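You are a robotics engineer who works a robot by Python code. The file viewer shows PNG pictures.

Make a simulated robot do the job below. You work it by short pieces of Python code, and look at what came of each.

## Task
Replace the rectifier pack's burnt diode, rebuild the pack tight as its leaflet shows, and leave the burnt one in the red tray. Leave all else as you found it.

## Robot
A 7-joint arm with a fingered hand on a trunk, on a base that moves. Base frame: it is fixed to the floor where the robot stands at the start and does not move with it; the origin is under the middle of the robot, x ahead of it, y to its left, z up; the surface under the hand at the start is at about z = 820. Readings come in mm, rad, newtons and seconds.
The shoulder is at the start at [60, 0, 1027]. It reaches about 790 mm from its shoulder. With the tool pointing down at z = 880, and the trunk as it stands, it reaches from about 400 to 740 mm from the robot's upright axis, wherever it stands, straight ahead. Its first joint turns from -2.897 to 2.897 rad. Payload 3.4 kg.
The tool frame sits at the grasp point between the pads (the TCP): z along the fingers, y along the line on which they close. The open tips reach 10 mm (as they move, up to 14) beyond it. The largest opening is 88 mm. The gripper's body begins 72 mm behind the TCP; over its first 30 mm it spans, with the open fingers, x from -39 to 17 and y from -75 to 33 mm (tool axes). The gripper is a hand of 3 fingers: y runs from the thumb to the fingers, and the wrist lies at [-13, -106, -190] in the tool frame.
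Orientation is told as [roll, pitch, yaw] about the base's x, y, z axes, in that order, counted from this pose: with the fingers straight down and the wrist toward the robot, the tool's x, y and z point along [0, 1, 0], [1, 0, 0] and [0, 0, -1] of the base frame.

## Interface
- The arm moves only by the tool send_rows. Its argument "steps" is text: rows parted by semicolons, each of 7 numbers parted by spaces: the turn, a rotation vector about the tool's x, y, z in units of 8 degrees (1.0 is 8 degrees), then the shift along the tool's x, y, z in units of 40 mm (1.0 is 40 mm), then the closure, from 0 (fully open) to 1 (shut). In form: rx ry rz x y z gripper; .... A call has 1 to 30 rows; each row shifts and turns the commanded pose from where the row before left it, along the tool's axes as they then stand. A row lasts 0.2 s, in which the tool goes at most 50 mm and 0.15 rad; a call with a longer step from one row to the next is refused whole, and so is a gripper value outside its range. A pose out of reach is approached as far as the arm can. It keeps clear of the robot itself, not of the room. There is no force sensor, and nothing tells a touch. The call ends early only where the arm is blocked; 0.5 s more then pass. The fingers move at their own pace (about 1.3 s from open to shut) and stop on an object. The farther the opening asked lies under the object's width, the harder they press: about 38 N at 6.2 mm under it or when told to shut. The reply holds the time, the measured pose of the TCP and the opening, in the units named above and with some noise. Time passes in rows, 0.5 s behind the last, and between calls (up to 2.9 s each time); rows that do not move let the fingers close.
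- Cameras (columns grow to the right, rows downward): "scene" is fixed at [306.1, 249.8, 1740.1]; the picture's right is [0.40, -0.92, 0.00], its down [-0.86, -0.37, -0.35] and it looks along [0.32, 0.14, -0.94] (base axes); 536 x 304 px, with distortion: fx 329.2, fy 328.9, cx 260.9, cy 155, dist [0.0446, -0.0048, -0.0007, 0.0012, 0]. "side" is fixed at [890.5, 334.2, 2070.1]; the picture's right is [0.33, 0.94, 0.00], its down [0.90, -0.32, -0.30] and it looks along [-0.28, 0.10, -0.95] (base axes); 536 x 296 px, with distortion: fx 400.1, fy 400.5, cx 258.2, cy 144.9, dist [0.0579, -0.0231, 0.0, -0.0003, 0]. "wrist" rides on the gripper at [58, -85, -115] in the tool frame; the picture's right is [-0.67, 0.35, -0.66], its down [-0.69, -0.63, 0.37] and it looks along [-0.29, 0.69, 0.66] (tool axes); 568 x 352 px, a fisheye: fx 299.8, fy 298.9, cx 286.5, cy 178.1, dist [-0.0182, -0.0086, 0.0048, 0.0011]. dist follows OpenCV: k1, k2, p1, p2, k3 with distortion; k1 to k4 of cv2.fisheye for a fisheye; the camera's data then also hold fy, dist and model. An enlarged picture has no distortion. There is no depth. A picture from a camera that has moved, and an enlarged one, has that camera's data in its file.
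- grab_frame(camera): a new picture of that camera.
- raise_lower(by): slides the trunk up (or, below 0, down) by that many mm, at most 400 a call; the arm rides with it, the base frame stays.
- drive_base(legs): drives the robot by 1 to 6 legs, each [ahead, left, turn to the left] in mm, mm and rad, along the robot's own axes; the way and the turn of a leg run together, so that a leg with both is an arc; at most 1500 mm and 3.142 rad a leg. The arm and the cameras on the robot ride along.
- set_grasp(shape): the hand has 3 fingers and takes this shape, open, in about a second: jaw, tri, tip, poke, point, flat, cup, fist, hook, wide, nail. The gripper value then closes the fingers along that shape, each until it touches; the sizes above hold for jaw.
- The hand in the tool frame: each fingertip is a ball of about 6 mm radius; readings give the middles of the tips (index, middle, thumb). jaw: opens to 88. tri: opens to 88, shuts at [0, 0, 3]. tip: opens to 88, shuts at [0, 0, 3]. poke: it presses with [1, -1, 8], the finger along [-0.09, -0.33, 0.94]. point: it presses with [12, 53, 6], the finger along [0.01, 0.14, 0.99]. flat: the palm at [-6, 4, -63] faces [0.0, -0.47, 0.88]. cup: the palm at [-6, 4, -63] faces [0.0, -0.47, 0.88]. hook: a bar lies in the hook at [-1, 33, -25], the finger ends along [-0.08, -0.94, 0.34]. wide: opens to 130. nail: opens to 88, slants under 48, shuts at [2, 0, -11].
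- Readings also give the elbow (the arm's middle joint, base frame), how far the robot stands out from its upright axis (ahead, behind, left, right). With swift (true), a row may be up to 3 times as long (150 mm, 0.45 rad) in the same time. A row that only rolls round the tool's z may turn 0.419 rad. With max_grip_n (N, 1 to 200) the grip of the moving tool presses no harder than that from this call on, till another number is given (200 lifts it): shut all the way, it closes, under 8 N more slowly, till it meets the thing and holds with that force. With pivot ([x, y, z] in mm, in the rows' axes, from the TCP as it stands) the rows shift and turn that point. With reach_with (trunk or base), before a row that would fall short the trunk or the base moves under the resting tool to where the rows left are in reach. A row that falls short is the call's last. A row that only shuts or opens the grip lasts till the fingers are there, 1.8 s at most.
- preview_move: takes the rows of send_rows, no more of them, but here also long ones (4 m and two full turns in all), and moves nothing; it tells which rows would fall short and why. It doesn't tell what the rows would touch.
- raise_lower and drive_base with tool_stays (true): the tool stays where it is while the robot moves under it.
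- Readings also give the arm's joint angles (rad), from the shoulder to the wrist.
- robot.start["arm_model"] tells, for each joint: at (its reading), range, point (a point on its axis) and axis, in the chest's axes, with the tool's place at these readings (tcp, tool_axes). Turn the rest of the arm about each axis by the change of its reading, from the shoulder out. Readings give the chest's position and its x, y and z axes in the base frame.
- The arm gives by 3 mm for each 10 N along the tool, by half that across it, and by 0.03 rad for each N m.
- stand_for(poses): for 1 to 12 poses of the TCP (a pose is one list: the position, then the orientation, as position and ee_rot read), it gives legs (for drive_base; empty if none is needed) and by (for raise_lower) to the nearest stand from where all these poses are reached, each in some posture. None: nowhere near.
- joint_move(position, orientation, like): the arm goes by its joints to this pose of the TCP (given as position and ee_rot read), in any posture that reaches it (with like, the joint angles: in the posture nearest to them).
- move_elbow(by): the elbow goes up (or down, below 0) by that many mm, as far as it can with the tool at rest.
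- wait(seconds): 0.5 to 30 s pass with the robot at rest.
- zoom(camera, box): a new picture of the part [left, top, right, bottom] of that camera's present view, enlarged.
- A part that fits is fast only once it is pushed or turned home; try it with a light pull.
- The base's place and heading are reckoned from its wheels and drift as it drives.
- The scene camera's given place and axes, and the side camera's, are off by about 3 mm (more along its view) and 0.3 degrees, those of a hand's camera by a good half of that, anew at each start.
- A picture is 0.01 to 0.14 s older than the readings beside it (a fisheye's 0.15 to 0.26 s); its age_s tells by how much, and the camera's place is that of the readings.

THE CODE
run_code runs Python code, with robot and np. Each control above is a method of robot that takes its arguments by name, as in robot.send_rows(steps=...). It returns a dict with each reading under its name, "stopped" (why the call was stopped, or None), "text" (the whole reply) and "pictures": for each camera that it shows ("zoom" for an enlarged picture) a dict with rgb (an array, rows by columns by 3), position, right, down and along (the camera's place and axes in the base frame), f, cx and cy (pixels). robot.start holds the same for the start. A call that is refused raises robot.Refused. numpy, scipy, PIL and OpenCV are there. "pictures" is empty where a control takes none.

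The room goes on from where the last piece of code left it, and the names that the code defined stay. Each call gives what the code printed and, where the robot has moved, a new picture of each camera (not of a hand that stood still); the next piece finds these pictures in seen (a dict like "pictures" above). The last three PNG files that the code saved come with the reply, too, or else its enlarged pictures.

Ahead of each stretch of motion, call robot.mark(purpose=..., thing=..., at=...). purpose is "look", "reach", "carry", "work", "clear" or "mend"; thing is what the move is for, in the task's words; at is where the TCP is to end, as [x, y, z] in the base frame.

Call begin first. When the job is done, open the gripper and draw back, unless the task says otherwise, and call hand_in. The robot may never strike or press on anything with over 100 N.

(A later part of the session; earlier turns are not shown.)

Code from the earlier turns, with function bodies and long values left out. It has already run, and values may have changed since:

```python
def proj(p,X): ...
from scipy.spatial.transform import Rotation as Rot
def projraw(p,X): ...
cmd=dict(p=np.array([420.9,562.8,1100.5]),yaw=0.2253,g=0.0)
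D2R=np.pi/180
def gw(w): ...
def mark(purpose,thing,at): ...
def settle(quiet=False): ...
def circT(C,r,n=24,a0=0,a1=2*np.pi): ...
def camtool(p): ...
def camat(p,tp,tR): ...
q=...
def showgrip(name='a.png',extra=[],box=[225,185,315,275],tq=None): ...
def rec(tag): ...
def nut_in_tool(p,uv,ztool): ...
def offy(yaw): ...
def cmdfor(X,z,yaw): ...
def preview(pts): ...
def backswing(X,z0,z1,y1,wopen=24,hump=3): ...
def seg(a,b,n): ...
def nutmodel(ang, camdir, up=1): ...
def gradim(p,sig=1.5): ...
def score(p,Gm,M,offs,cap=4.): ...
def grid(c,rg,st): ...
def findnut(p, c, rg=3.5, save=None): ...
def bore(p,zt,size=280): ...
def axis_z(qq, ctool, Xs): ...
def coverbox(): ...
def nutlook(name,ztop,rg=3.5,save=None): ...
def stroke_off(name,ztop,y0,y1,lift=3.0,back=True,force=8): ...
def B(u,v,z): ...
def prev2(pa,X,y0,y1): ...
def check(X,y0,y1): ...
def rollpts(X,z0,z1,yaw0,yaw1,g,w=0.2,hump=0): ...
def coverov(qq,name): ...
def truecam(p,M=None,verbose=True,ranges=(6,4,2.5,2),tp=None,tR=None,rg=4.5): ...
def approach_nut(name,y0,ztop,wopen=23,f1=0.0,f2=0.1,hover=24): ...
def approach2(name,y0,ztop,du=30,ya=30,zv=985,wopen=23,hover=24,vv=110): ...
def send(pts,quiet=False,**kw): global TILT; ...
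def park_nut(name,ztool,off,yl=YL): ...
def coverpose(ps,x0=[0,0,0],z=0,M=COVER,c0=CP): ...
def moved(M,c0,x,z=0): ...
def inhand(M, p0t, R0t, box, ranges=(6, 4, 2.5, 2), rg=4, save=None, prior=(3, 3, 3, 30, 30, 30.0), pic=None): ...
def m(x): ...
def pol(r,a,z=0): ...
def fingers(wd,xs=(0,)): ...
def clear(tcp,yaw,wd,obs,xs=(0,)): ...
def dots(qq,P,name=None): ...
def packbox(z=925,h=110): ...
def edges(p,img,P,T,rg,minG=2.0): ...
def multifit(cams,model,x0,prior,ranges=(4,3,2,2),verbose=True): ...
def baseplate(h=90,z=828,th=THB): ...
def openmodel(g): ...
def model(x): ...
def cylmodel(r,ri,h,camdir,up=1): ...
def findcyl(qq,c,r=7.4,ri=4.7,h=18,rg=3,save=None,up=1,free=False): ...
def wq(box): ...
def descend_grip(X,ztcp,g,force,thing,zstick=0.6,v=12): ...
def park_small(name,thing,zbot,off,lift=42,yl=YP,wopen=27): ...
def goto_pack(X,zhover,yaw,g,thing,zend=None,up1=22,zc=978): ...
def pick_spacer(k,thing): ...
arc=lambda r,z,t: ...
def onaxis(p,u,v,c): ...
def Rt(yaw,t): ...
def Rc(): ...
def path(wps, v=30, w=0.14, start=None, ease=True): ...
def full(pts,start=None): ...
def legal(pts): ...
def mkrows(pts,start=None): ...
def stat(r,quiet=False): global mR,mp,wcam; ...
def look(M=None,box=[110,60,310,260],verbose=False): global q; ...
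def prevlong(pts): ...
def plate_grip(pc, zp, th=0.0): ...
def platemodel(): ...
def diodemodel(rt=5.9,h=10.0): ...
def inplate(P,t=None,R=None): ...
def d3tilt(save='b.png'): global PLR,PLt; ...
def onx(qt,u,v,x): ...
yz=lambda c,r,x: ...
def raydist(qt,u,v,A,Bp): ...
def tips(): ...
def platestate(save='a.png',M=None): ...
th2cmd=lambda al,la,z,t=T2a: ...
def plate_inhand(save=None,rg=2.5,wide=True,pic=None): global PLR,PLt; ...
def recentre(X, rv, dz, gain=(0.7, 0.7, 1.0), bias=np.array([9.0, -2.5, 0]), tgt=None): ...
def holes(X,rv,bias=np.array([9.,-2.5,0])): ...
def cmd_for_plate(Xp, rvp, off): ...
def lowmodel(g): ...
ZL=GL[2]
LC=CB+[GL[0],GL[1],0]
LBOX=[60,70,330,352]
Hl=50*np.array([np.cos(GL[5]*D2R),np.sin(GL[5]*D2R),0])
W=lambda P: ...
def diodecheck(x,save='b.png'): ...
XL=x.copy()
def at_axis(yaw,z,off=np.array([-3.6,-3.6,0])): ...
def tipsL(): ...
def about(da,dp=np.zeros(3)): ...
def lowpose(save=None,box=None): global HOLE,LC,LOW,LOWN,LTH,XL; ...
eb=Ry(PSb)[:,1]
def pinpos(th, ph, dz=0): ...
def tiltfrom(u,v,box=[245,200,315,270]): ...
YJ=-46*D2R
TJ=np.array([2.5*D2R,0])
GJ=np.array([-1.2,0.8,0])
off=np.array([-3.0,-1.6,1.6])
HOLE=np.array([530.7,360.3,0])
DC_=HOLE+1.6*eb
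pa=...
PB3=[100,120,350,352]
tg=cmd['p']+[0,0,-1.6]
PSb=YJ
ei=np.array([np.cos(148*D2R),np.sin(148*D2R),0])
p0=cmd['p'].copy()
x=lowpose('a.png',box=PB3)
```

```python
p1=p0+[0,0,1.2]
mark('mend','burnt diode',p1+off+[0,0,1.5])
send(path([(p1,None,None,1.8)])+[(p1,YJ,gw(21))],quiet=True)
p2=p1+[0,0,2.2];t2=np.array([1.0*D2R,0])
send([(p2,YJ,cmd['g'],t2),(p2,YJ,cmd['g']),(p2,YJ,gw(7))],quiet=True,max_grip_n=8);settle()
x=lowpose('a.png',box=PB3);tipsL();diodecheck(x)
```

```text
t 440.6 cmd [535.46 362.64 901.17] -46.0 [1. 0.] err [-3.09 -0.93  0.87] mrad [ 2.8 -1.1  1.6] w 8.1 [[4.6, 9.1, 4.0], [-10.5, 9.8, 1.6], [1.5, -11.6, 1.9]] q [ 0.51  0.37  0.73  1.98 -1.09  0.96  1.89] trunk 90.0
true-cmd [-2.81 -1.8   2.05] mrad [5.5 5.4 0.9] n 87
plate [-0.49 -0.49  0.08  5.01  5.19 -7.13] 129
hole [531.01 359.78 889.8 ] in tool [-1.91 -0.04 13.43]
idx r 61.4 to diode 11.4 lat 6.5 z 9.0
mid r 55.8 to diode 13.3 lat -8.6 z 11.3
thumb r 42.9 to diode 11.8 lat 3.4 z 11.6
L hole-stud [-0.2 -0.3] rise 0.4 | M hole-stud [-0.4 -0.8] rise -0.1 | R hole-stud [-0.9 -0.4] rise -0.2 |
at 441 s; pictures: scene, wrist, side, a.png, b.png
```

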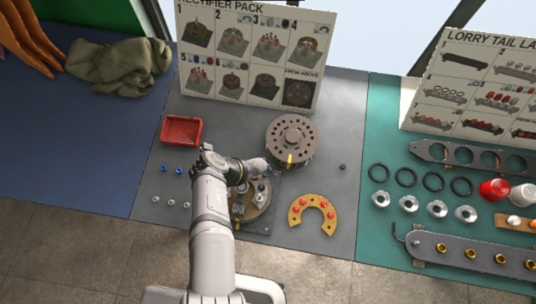

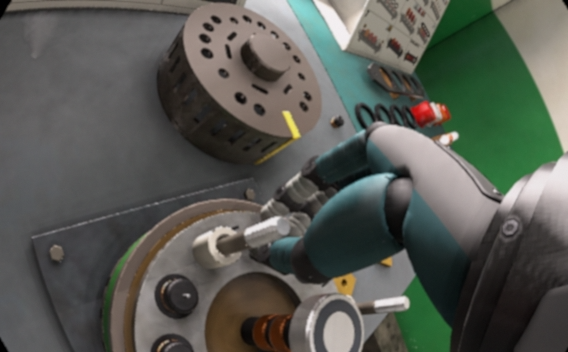

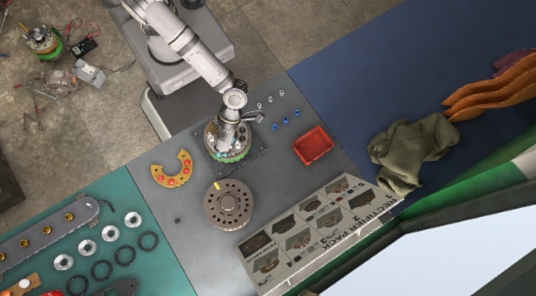

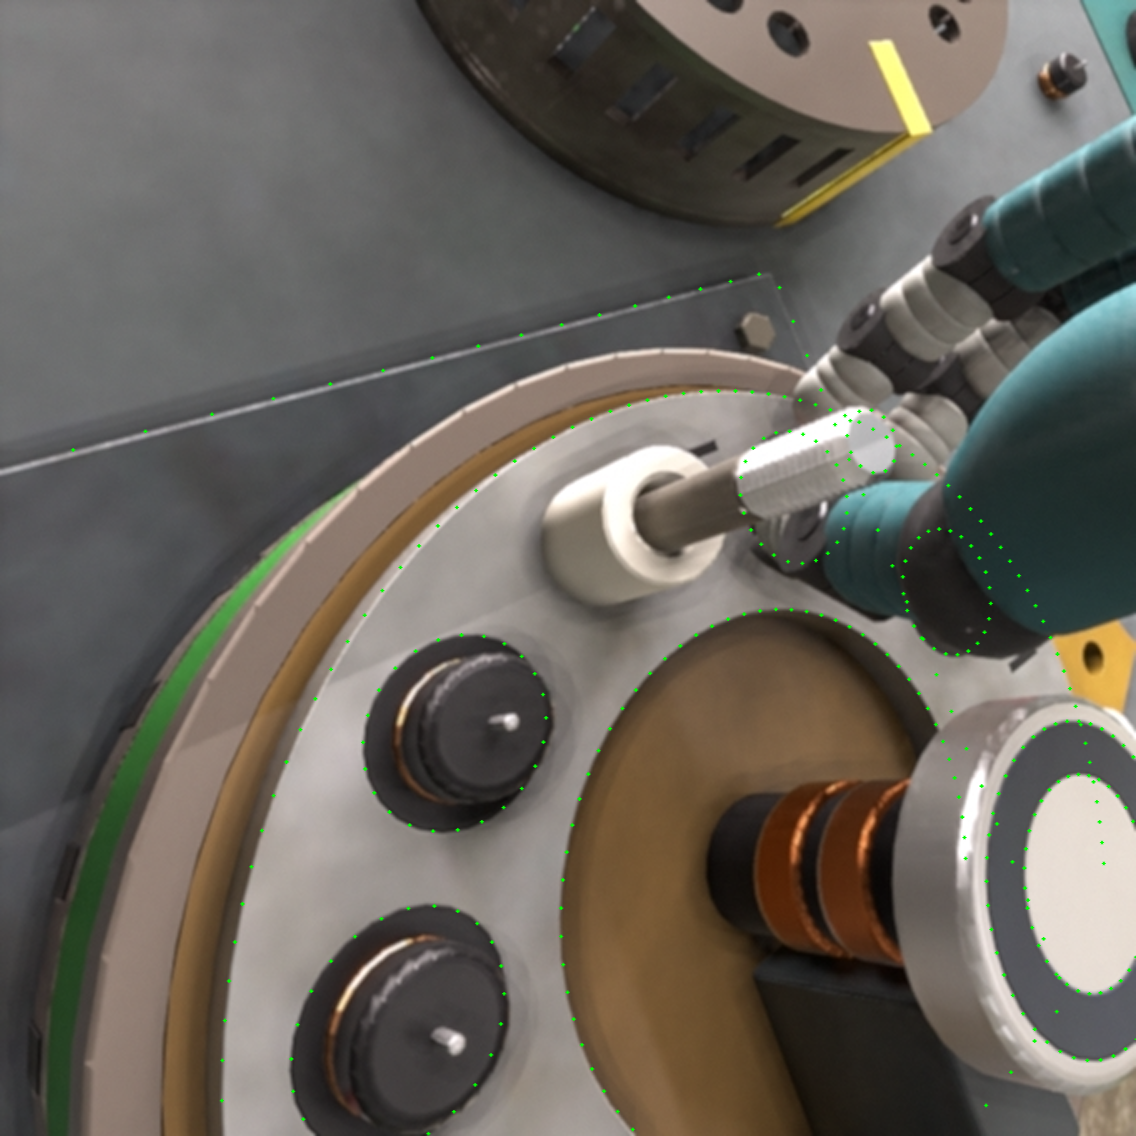

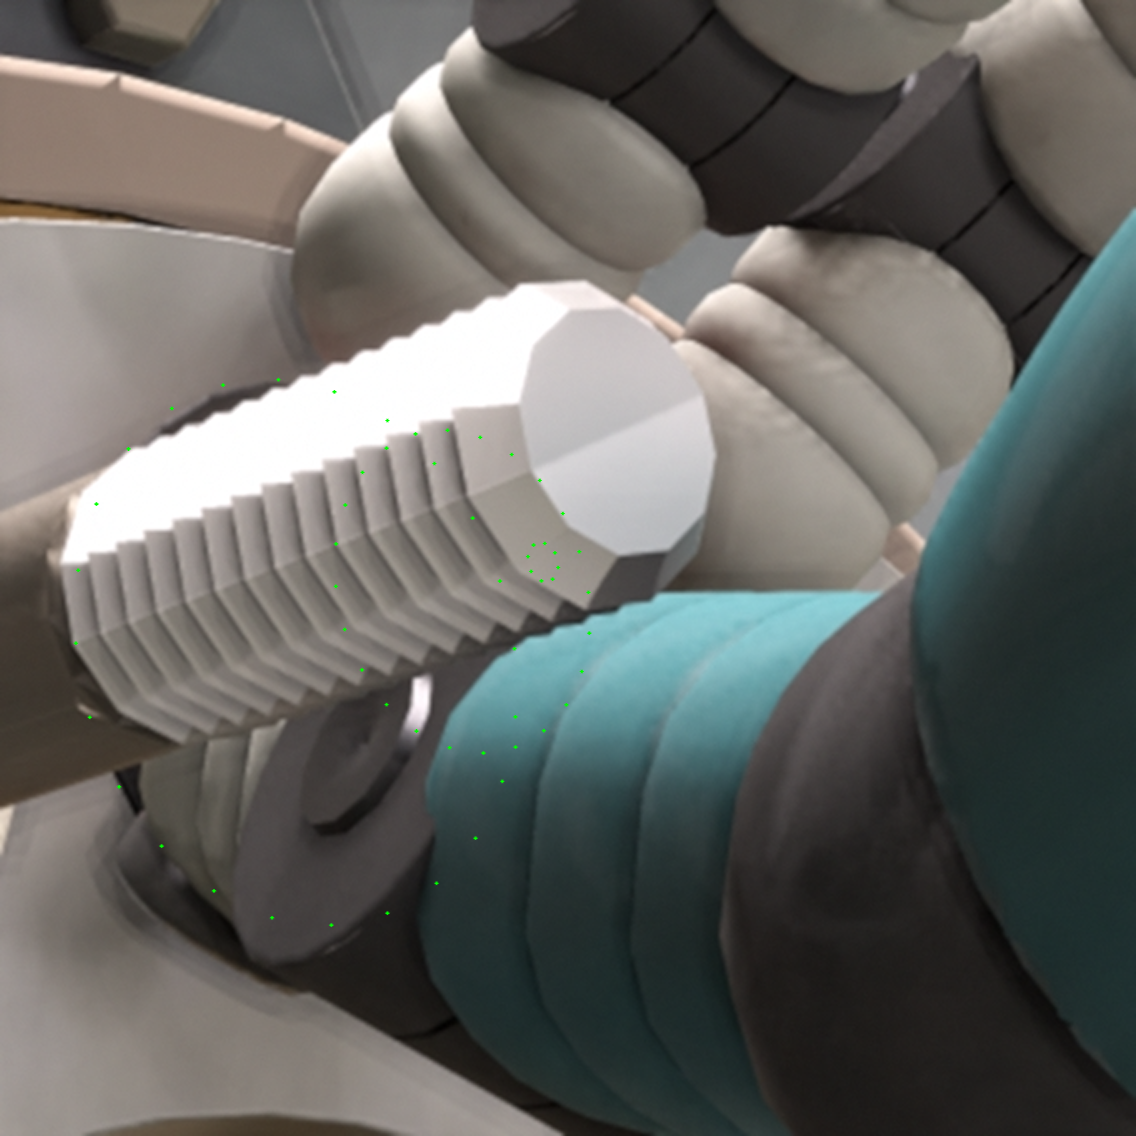

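```python
p3=cmd['p']-[0,0,2.6]
send([(cmd['p'],YJ,gw(12.0)),(p3,YJ,gw(12.0)),(p3,YJ,gw(12.0)),(p3,YJ,gw(12.0))],quiet=True,max_grip_n=1.5)
send([(p3,YJ,gw(6))],quiet=True,max_grip_n=8);settle()
x=lowpose(box=PB3);tipsL()
p0=cmd['p'].copy()
mark('work','burnt diode',p0+off+5*ei+[0,0,5])
send(path([(p0+5*ei+[0,0,5],None,None,1.0)]),quiet=True);settle()
x=lowpose('a.png',box=PB3);tipsL();diodecheck(x)
```

```text
t 443.7 cmd [535.46 362.64 898.57] -46.0 [1. 0.] err [-2.11 -2.64  2.64] mrad [ 1.9 -0.   0.9] w 10.3 [[5.2, 9.5, 4.1], [-8.8, 10.5, 1.6], [-0.3, -12.2, 2.1]] q [ 0.51  0.37  0.73  1.98 -1.1   0.96  1.9 ] trunk 90.0
true-cmd [-2.91 -2.58  2.15] mrad [ 1.   3.8 -1.8] n 86
plate [-0.46 -0.83 -0.07 -0.42 -3.54 -9.39] 122
hole [531.02 359.33 890.15] in tool [-1.59 -0.31 10.59]
idx r 62.0 to diode 12.0 lat 6.8 z 6.4
mid r 57.0 to diode 13.1 lat -7.2 z 8.9
thumb r 41.2 to diode 11.8 lat 1.3 z 8.8
t 446.5 cmd [531.22 365.29 903.57] -46.0 [1. 0.] err [-0.41 -3.01  0.32] mrad [ 2.   0.3 -0.9] w 9.5 [[6.0, 11.4, 3.8], [-8.9, 9.7, 2.1], [0.7, -9.6, 2.8]] q [ 0.51  0.35  0.74  1.99 -1.08  0.96  1.9 ] trunk 90.0
true-cmd [-1.73 -2.83  1.11] mrad [ 3.1  3.2 -2.6] n 93
plate [ -1.     0.15   1.3   13.24 -35.71  -2.04] 128
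hole [530.55 360.66 892.89] in tool [-0.48  2.28 11.74]
idx r 61.3 to diode 11.3 lat 6.5 z 10.6
mid r 53.4 to diode 11.4 lat -8.4 z 12.3
thumb r 41.2 to diode 11.7 lat 1.2 z 12.1
L hole-stud [-0.8  0.3] rise 1.0 | M hole-stud [-0.8  0.1] rise 3.2 | R hole-stud [-0.9  0.2] rise 0.5 |
at 447 s; pictures: scene, wrist, side, a.png, b.png
```

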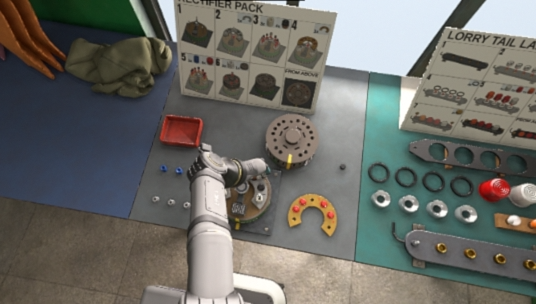

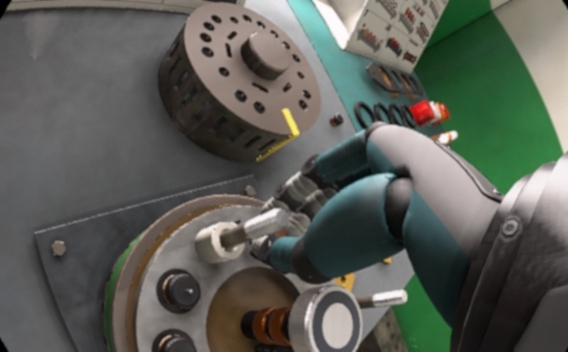

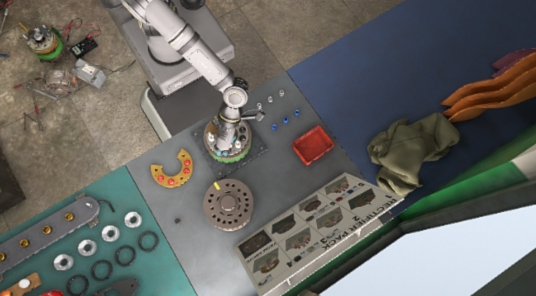

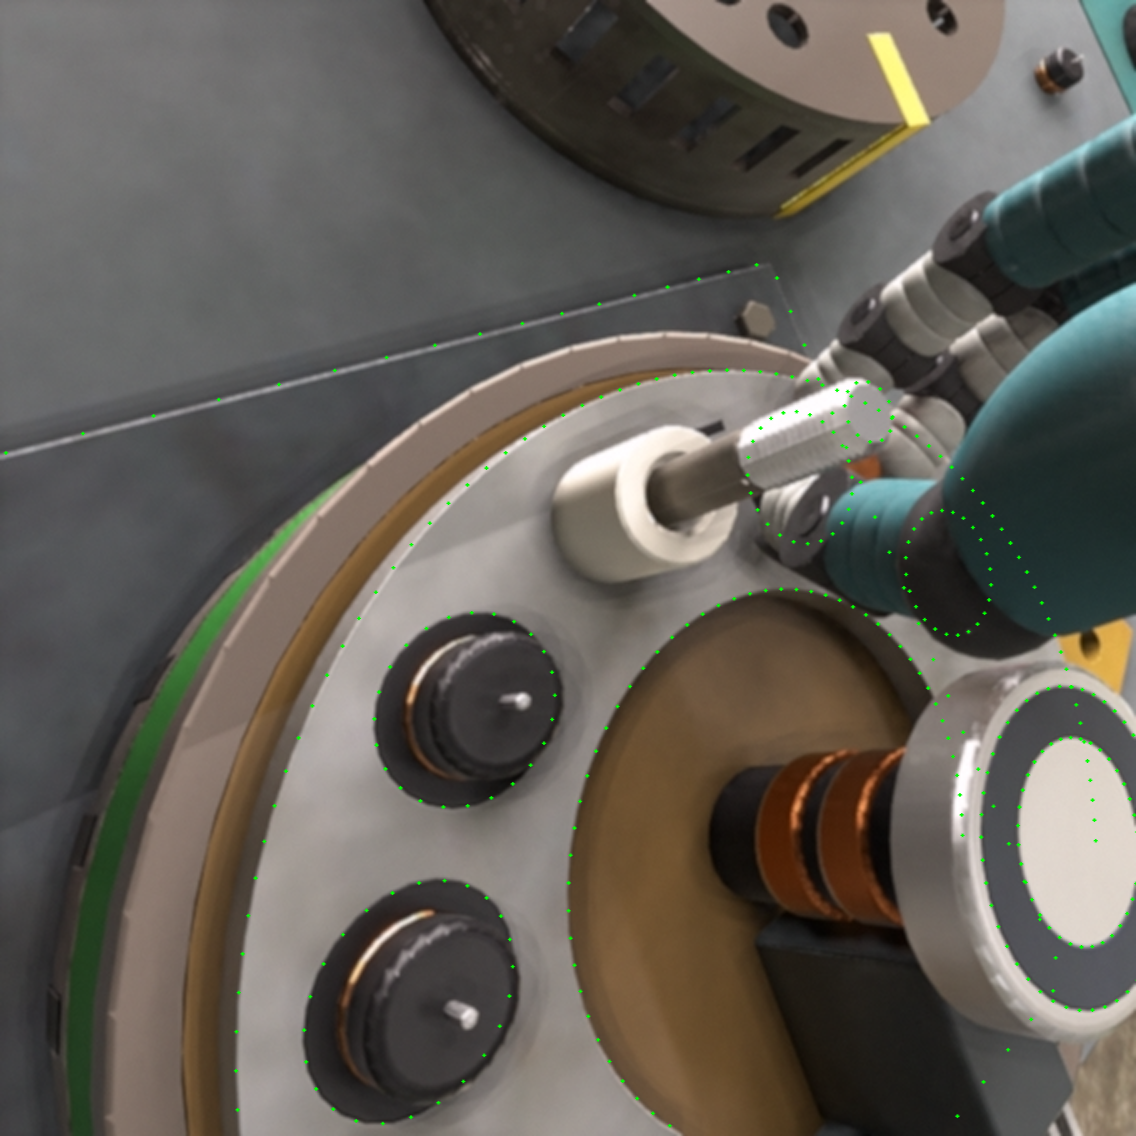

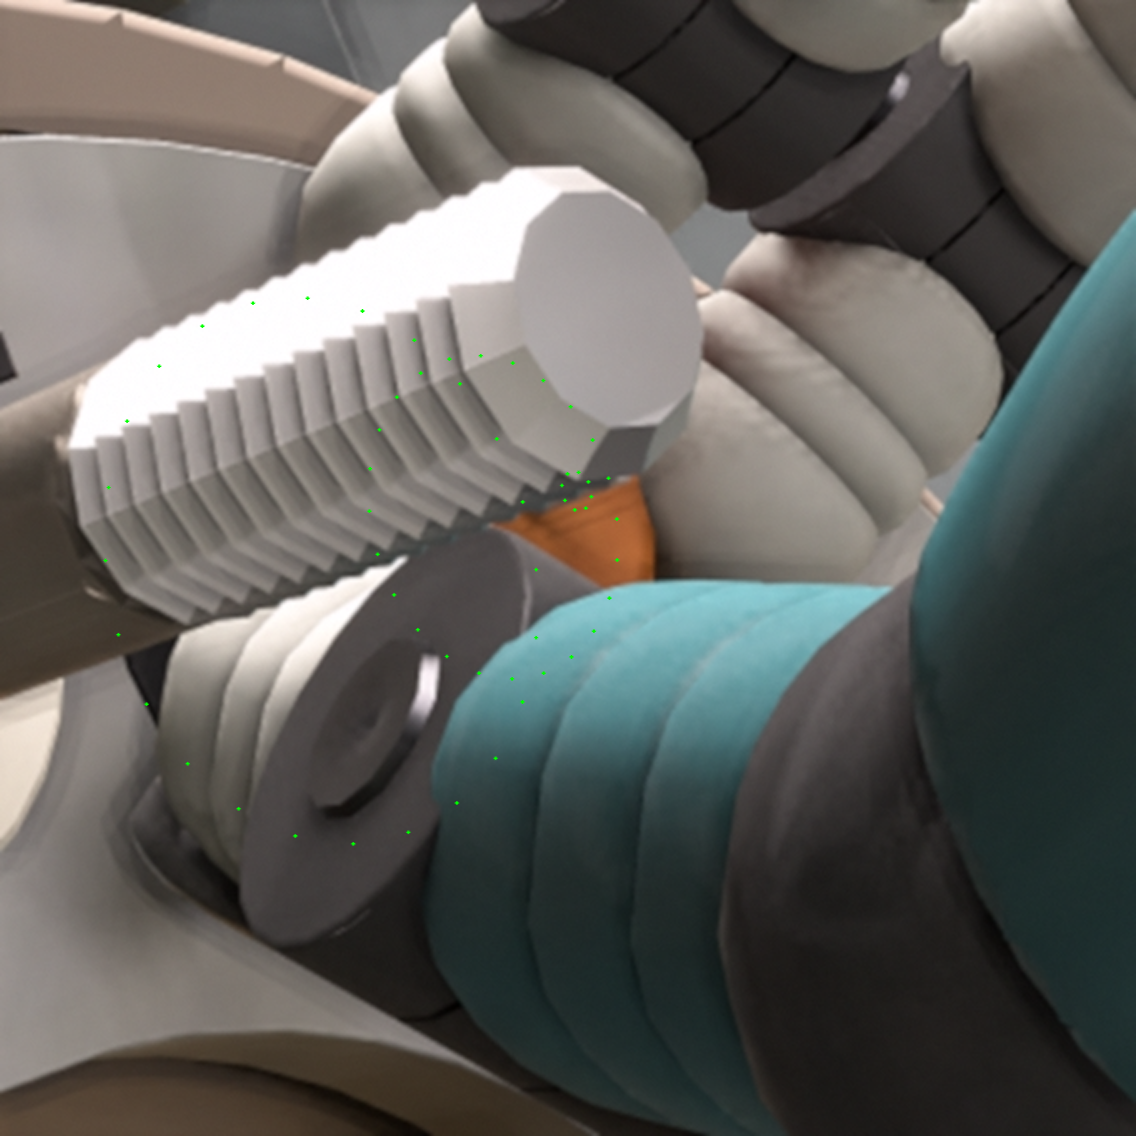

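```python
p1=cmd['p']-[0,0,6.3]+0.5*ei
mark('work','burnt diode',p1+off)
send(path([(p1,None,gw(3),1.3,np.array([-1.0*D2R,0]))]),quiet=True,max_grip_n=10);settle()
x=lowpose('a.png',box=PB3);tipsL();diodecheck(x)
```

```text
t 448.5 cmd [530.8  365.55 897.27] -46.0 [-1.  0.] err [-1.67 -2.84  3.03] mrad [ 3.5 -4.9  3.1] w 9.5 [[5.9, 10.1, 4.6], [-9.6, 10.3, 2.7], [0.7, -9.6, 2.8]] q [ 0.48  0.36  0.72  2.01 -1.14  0.96  1.96] trunk 90.0
true-cmd [-1.96 -2.64  3.52] mrad [12.4  1.3 -0.1] n 81
plate [-1.13  0.57 -0.13 12.11 -4.78 -1.62] 124
hole [530.45 361.11 889.98] in tool [-0.18  2.33 10.83]
idx r 59.7 to diode 9.8 lat 6.0 z 6.3
mid r 53.3 to diode 12.3 lat -9.5 z 8.1
thumb r 40.7 to diode 12.0 lat 0.8 z 7.9
L hole-stud [-1.   0.7] rise 0.3 | M hole-stud [-1.1  0.5] rise 0.3 | R hole-stud [-1.2  0.6] rise -0.7 |
at 449 s; pictures: scene, wrist, side, a.png, b.png
```

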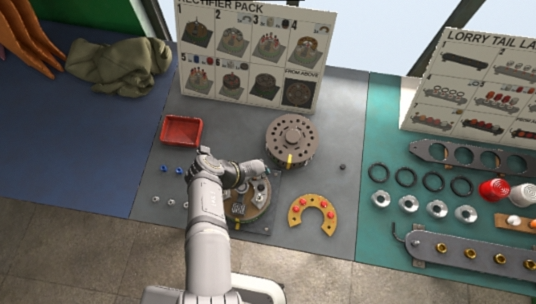

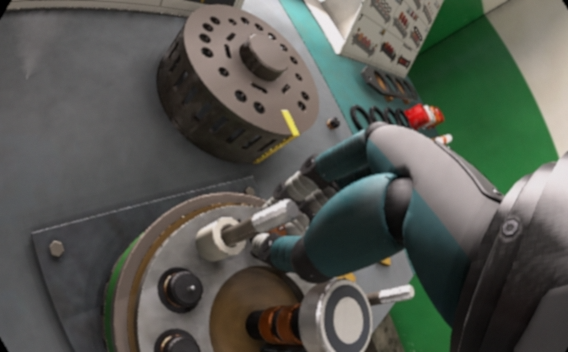

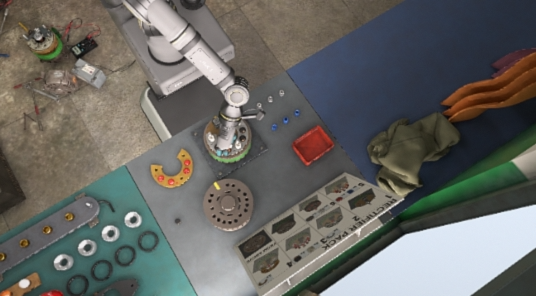

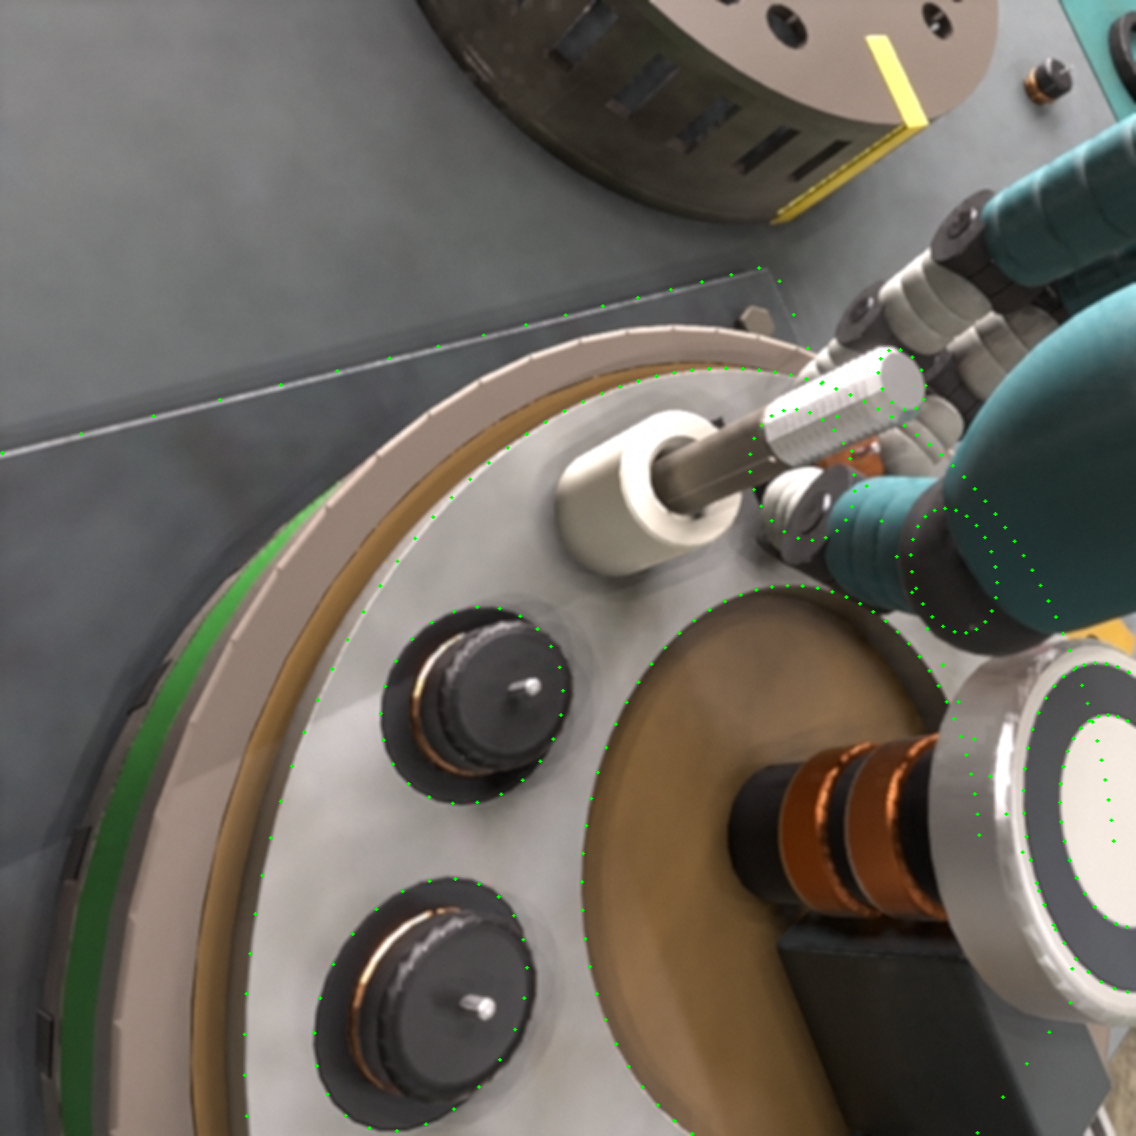

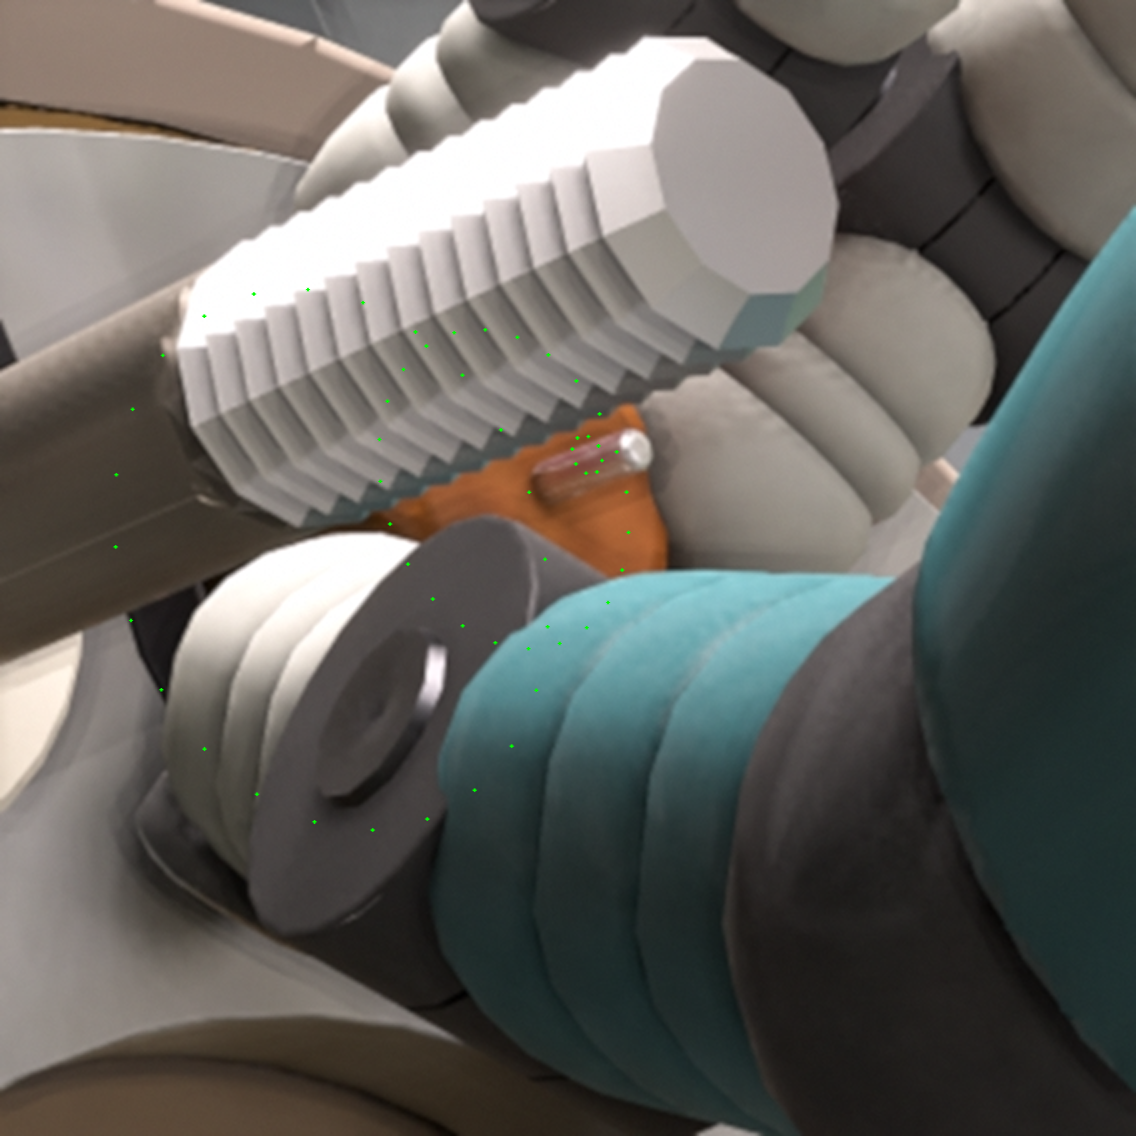

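```python
import inspect
print(PB3, LBOX, Hl, HOLE, XL)
x=lowpose(save='a.png',box=PB3)
diodecheck(x,'b.png')
from PIL import Image
Image.fromarray(robot.grab_frame(camera='wrist')['pictures']['wrist']['rgb']).resize((1136,704)).save('c.png')
```

```text
[100, 120, 350, 352] [60, 70, 330, 352] [ 48.29 -12.95   0.  ] [530.45 361.11   0.  ] [-1.13  0.57 -0.13 12.11 -4.78 -1.62]
true-cmd [-1.95 -2.64  3.51] mrad [12.3  1.5  0.2] n 81
plate [-1.15  0.56 -0.09 11.75 -3.56 -1.69] 127
hole [530.43 361.1  889.97] in tool [-0.2   2.33 10.83]
L hole-stud [-1.1  0.7] rise 0.3 | M hole-stud [-1.1  0.5] rise 0.3 | R hole-stud [-1.2  0.6] rise -0.7 |
at 449 s; pictures: a.png, b.png, c.png
```

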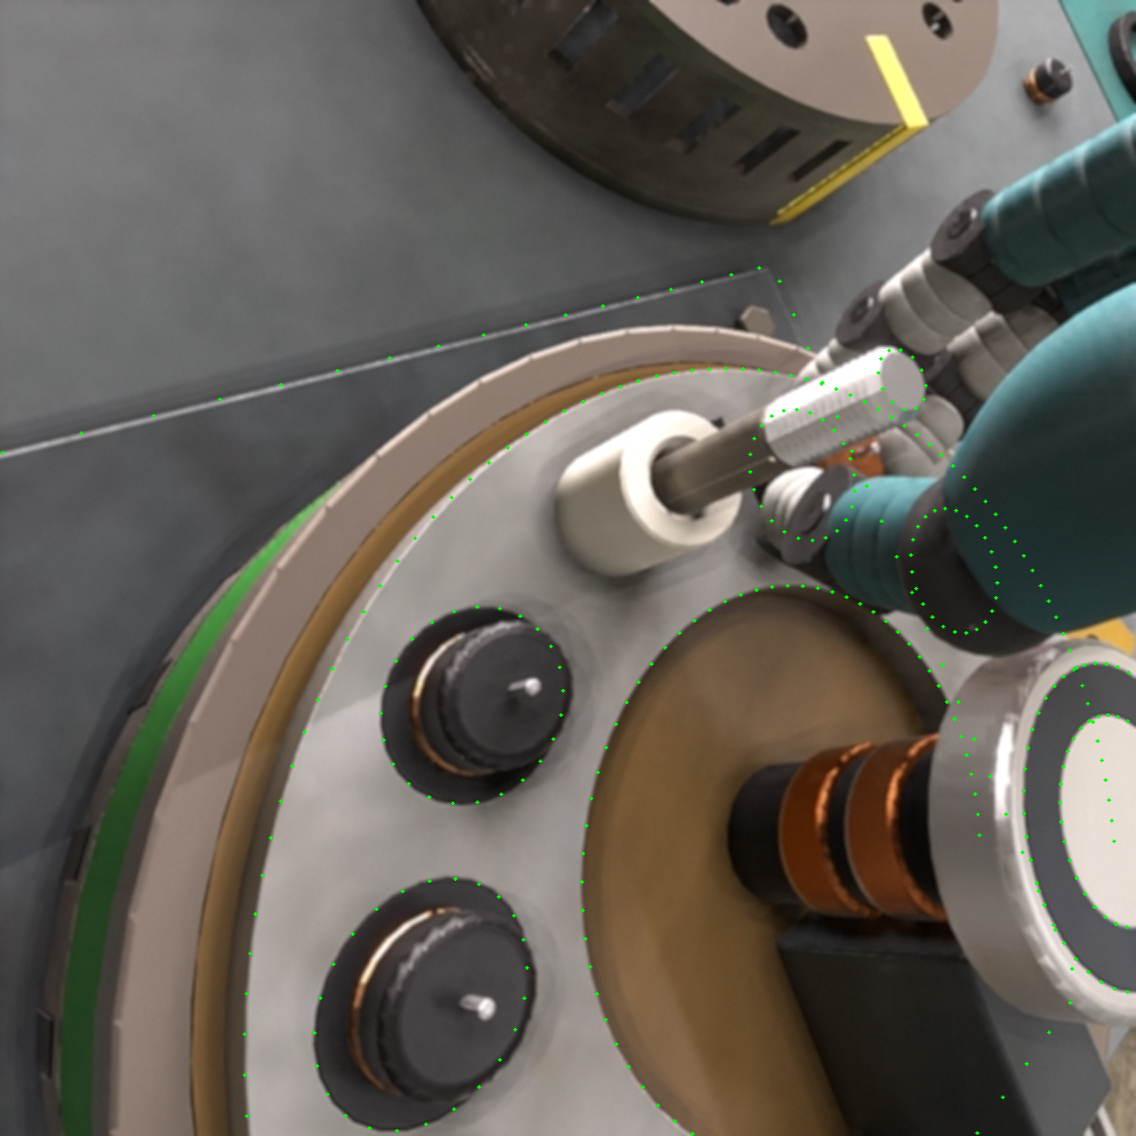

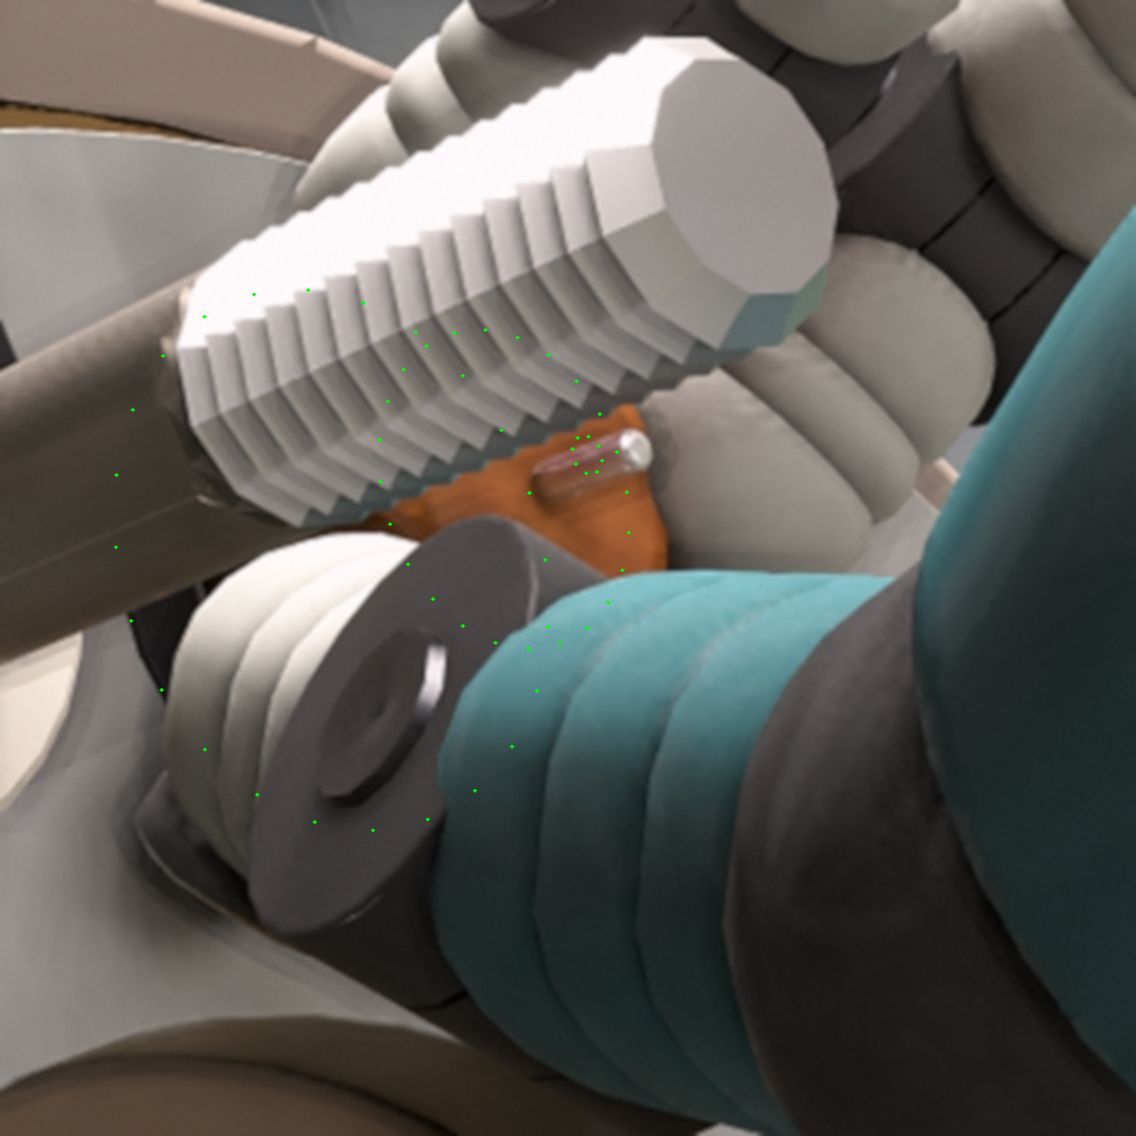

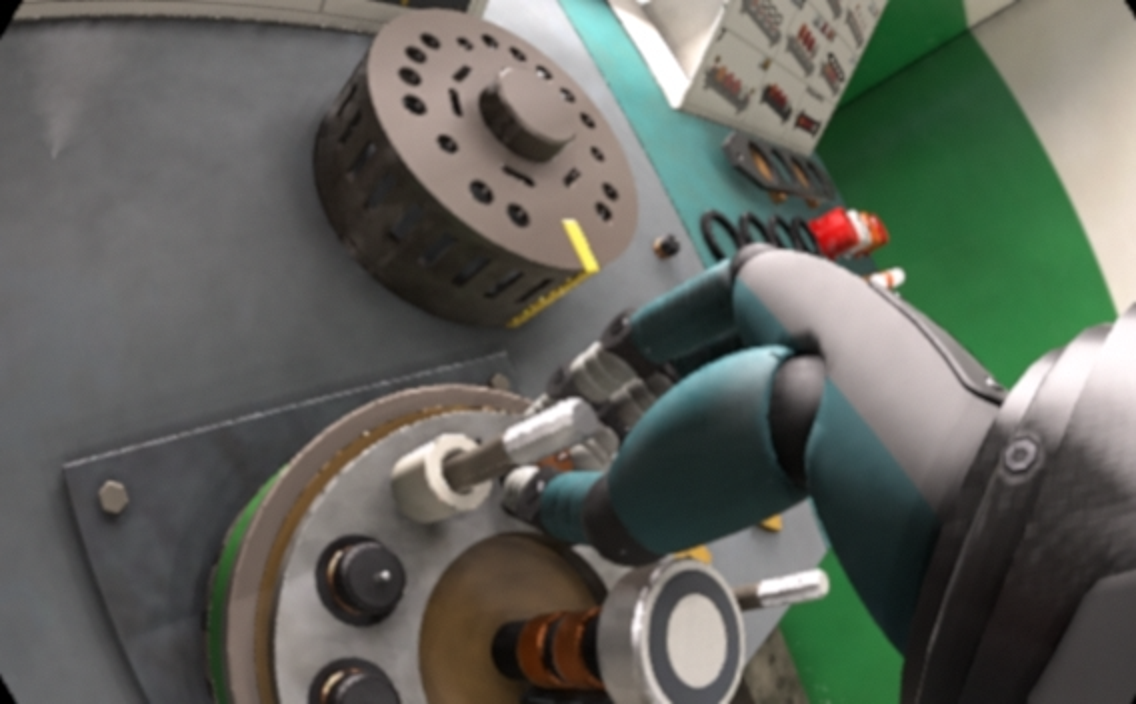

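```python
p1=cmd['p']+np.array([0,0,6.0])-ei*1.0
mark('carry','burnt diode',p1)
send(path([(p1,None,None)],v=2.0),max_grip_n=10);settle()
x=lowpose(save='a.png',box=PB3)
diodecheck(x,'b.png')
```

```text
t 449.8 cmd [531.65 365.02 903.27] -46.0 [-1.  0.] err [-3.28 -3.55 -0.61] mrad [ 4.1 -1.   1.9] w 8.9 [[5.9, 10.1, 4.6], [-9.6, 10.3, 2.7], [0.7, -9.6, 2.8]] q [ 0.48  0.35  0.72  2.01 -1.13  0.96  1.95] trunk 90.0
t 450.3 cmd [531.65 365.02 903.27] -46.0 [-1.  0.] err [-3.25 -3.53 -0.52] mrad [ 4.2 -1.2  2. ] w 9.0 [[5.9, 10.1, 4.6], [-9.6, 10.3, 2.7], [0.7, -9.6, 2.8]] q [ 0.48  0.35  0.72  2.01 -1.13  0.96  1.95] trunk 90.0
true-cmd [-2.65 -2.51 -0.39] mrad [ 5.7  2.5 -0.3] n 83
plate [ -1.02  -0.     0.27   9.04 -15.9   -0.95] 127
hole [530.57 360.57 890.96] in tool [-0.25  2.36 11.95]
L hole-stud [-0.9  0.1] rise 0.3 | M hole-stud [-0.9 -0. ] rise 1.2 | R hole-stud [-1.  0.] rise -0.2 |
at 450 s; pictures: scene, wrist, side, a.png, b.png
```

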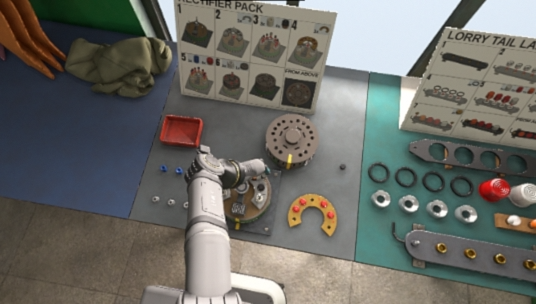

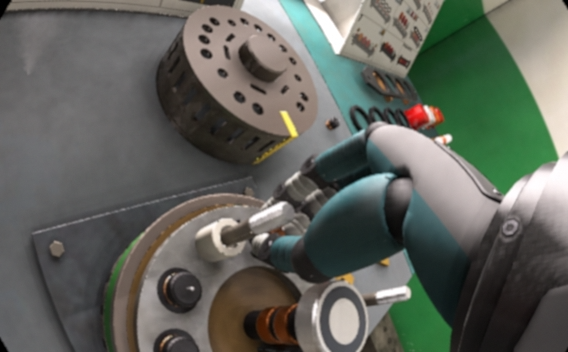

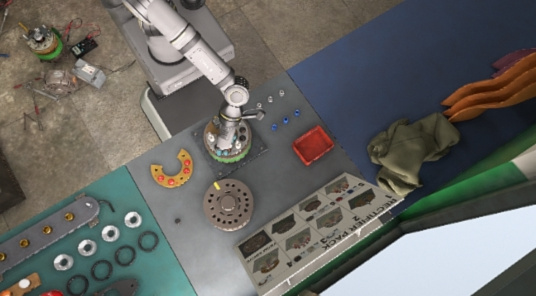

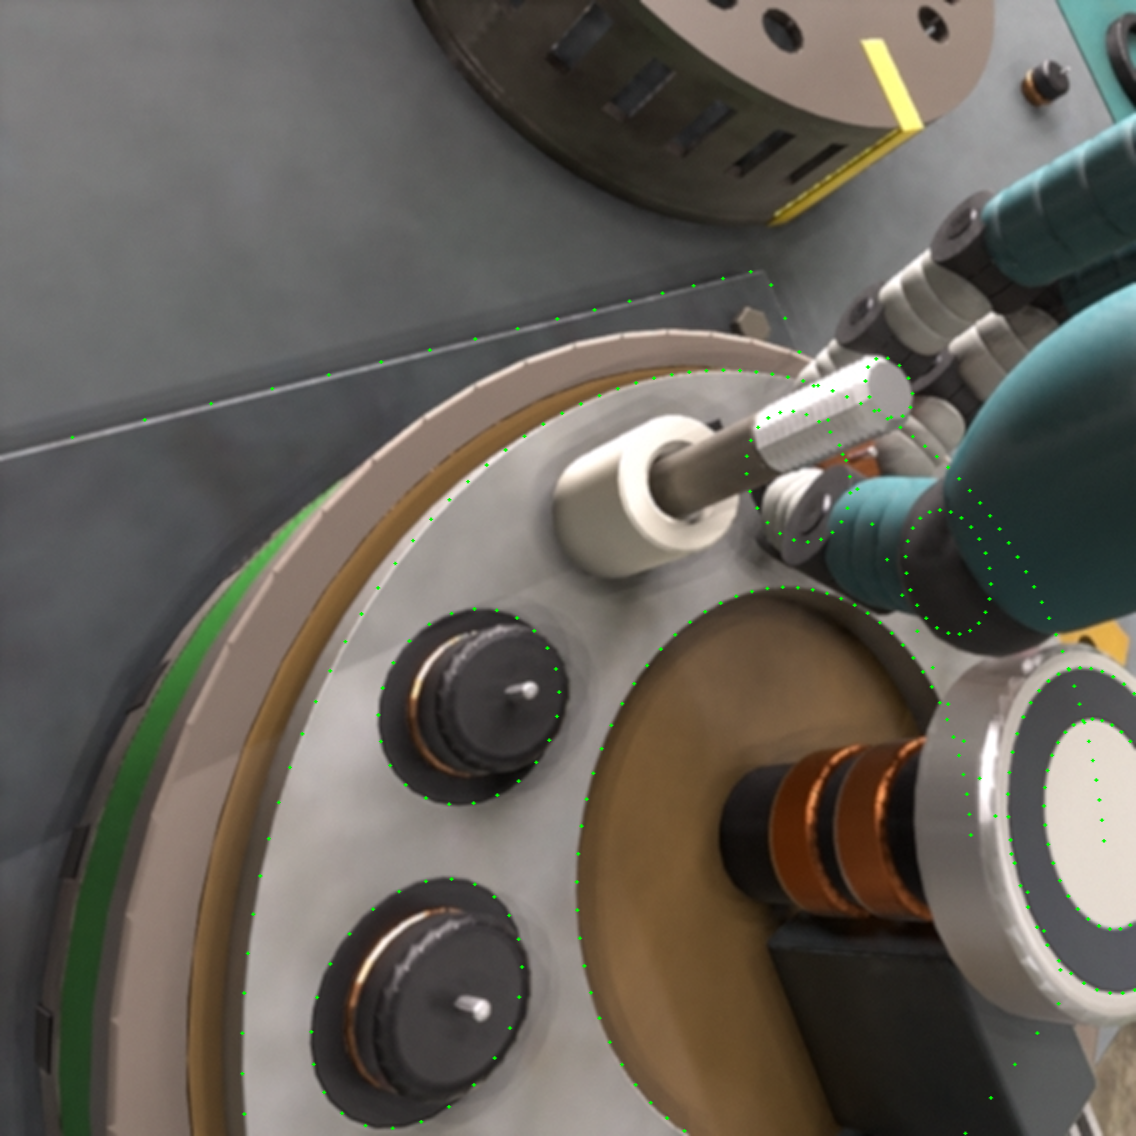

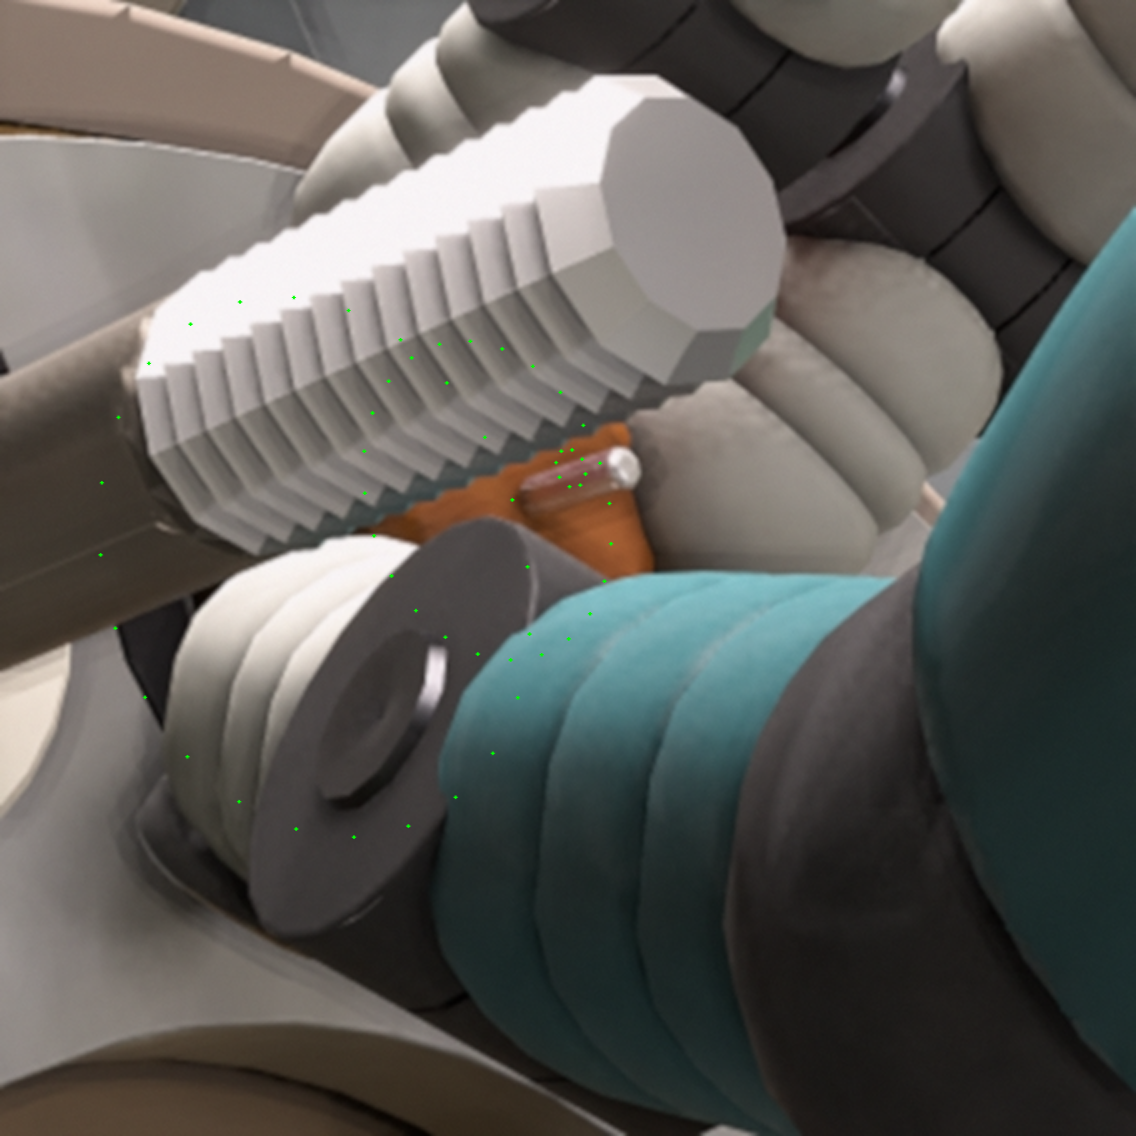

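```python
Rl=Rot.from_rotvec(XL[3:6]/1000).as_matrix();W=lambda P:(P+Hl)@Rl.T+LC+[0,0,ZL+XL[2]]
pz=wq([265,215,305,245])
print(pz['rgb'].shape)
pp=lambda P:(proj(pz,np.atleast_2d(P))+0.5)*2-0.5
for nm,P in dict(top=[0,0,14.5],base=[0,0,10.],tx=[1,0,14.5],ty=[0,1,14.5],tz=[0,0,15.5]).items(): print(nm,pp(W(np.array([P]))))
dm=diodemodel()
dots(pz,np.vstack([W(dm[0][0]),W(dm[1][0]),W(circT([0,0,10],0.7,8)[0])]),'a.png')
# a seated good diode for comparison
a=56.3*D2R;H2=50*np.array([np.cos(a),np.sin(a),0]);W2=lambda P:(P+H2)@Rl.T+LC+[0,0,ZL+XL[2]]
u,v=projraw(camat(robot.grab_frame(camera='wrist')['pictures']['wrist'],q['tp'],q['tR']),W2(np.array([[0,0,6.]]))[0])
pz2=wq([int(u-30),int(v-28),int(u+30),int(v+28)])
dots(pz2,np.vstack([W2(dm[0][0]),W2(dm[1][0]),W2(dm[2][0]),W2(dm[3][0]),W2(circT([0,0,10],0.7,8)[0])]),'b.png')
```

```text
(568, 568, 3)
top [[495.54 554.72]]
base [[414.95 584.94]]
tx [[489.2  527.43]]
ty [[475.33 557.31]]
tz [[513.88 547.85]]
at 450 s; pictures: a.png, b.png
```

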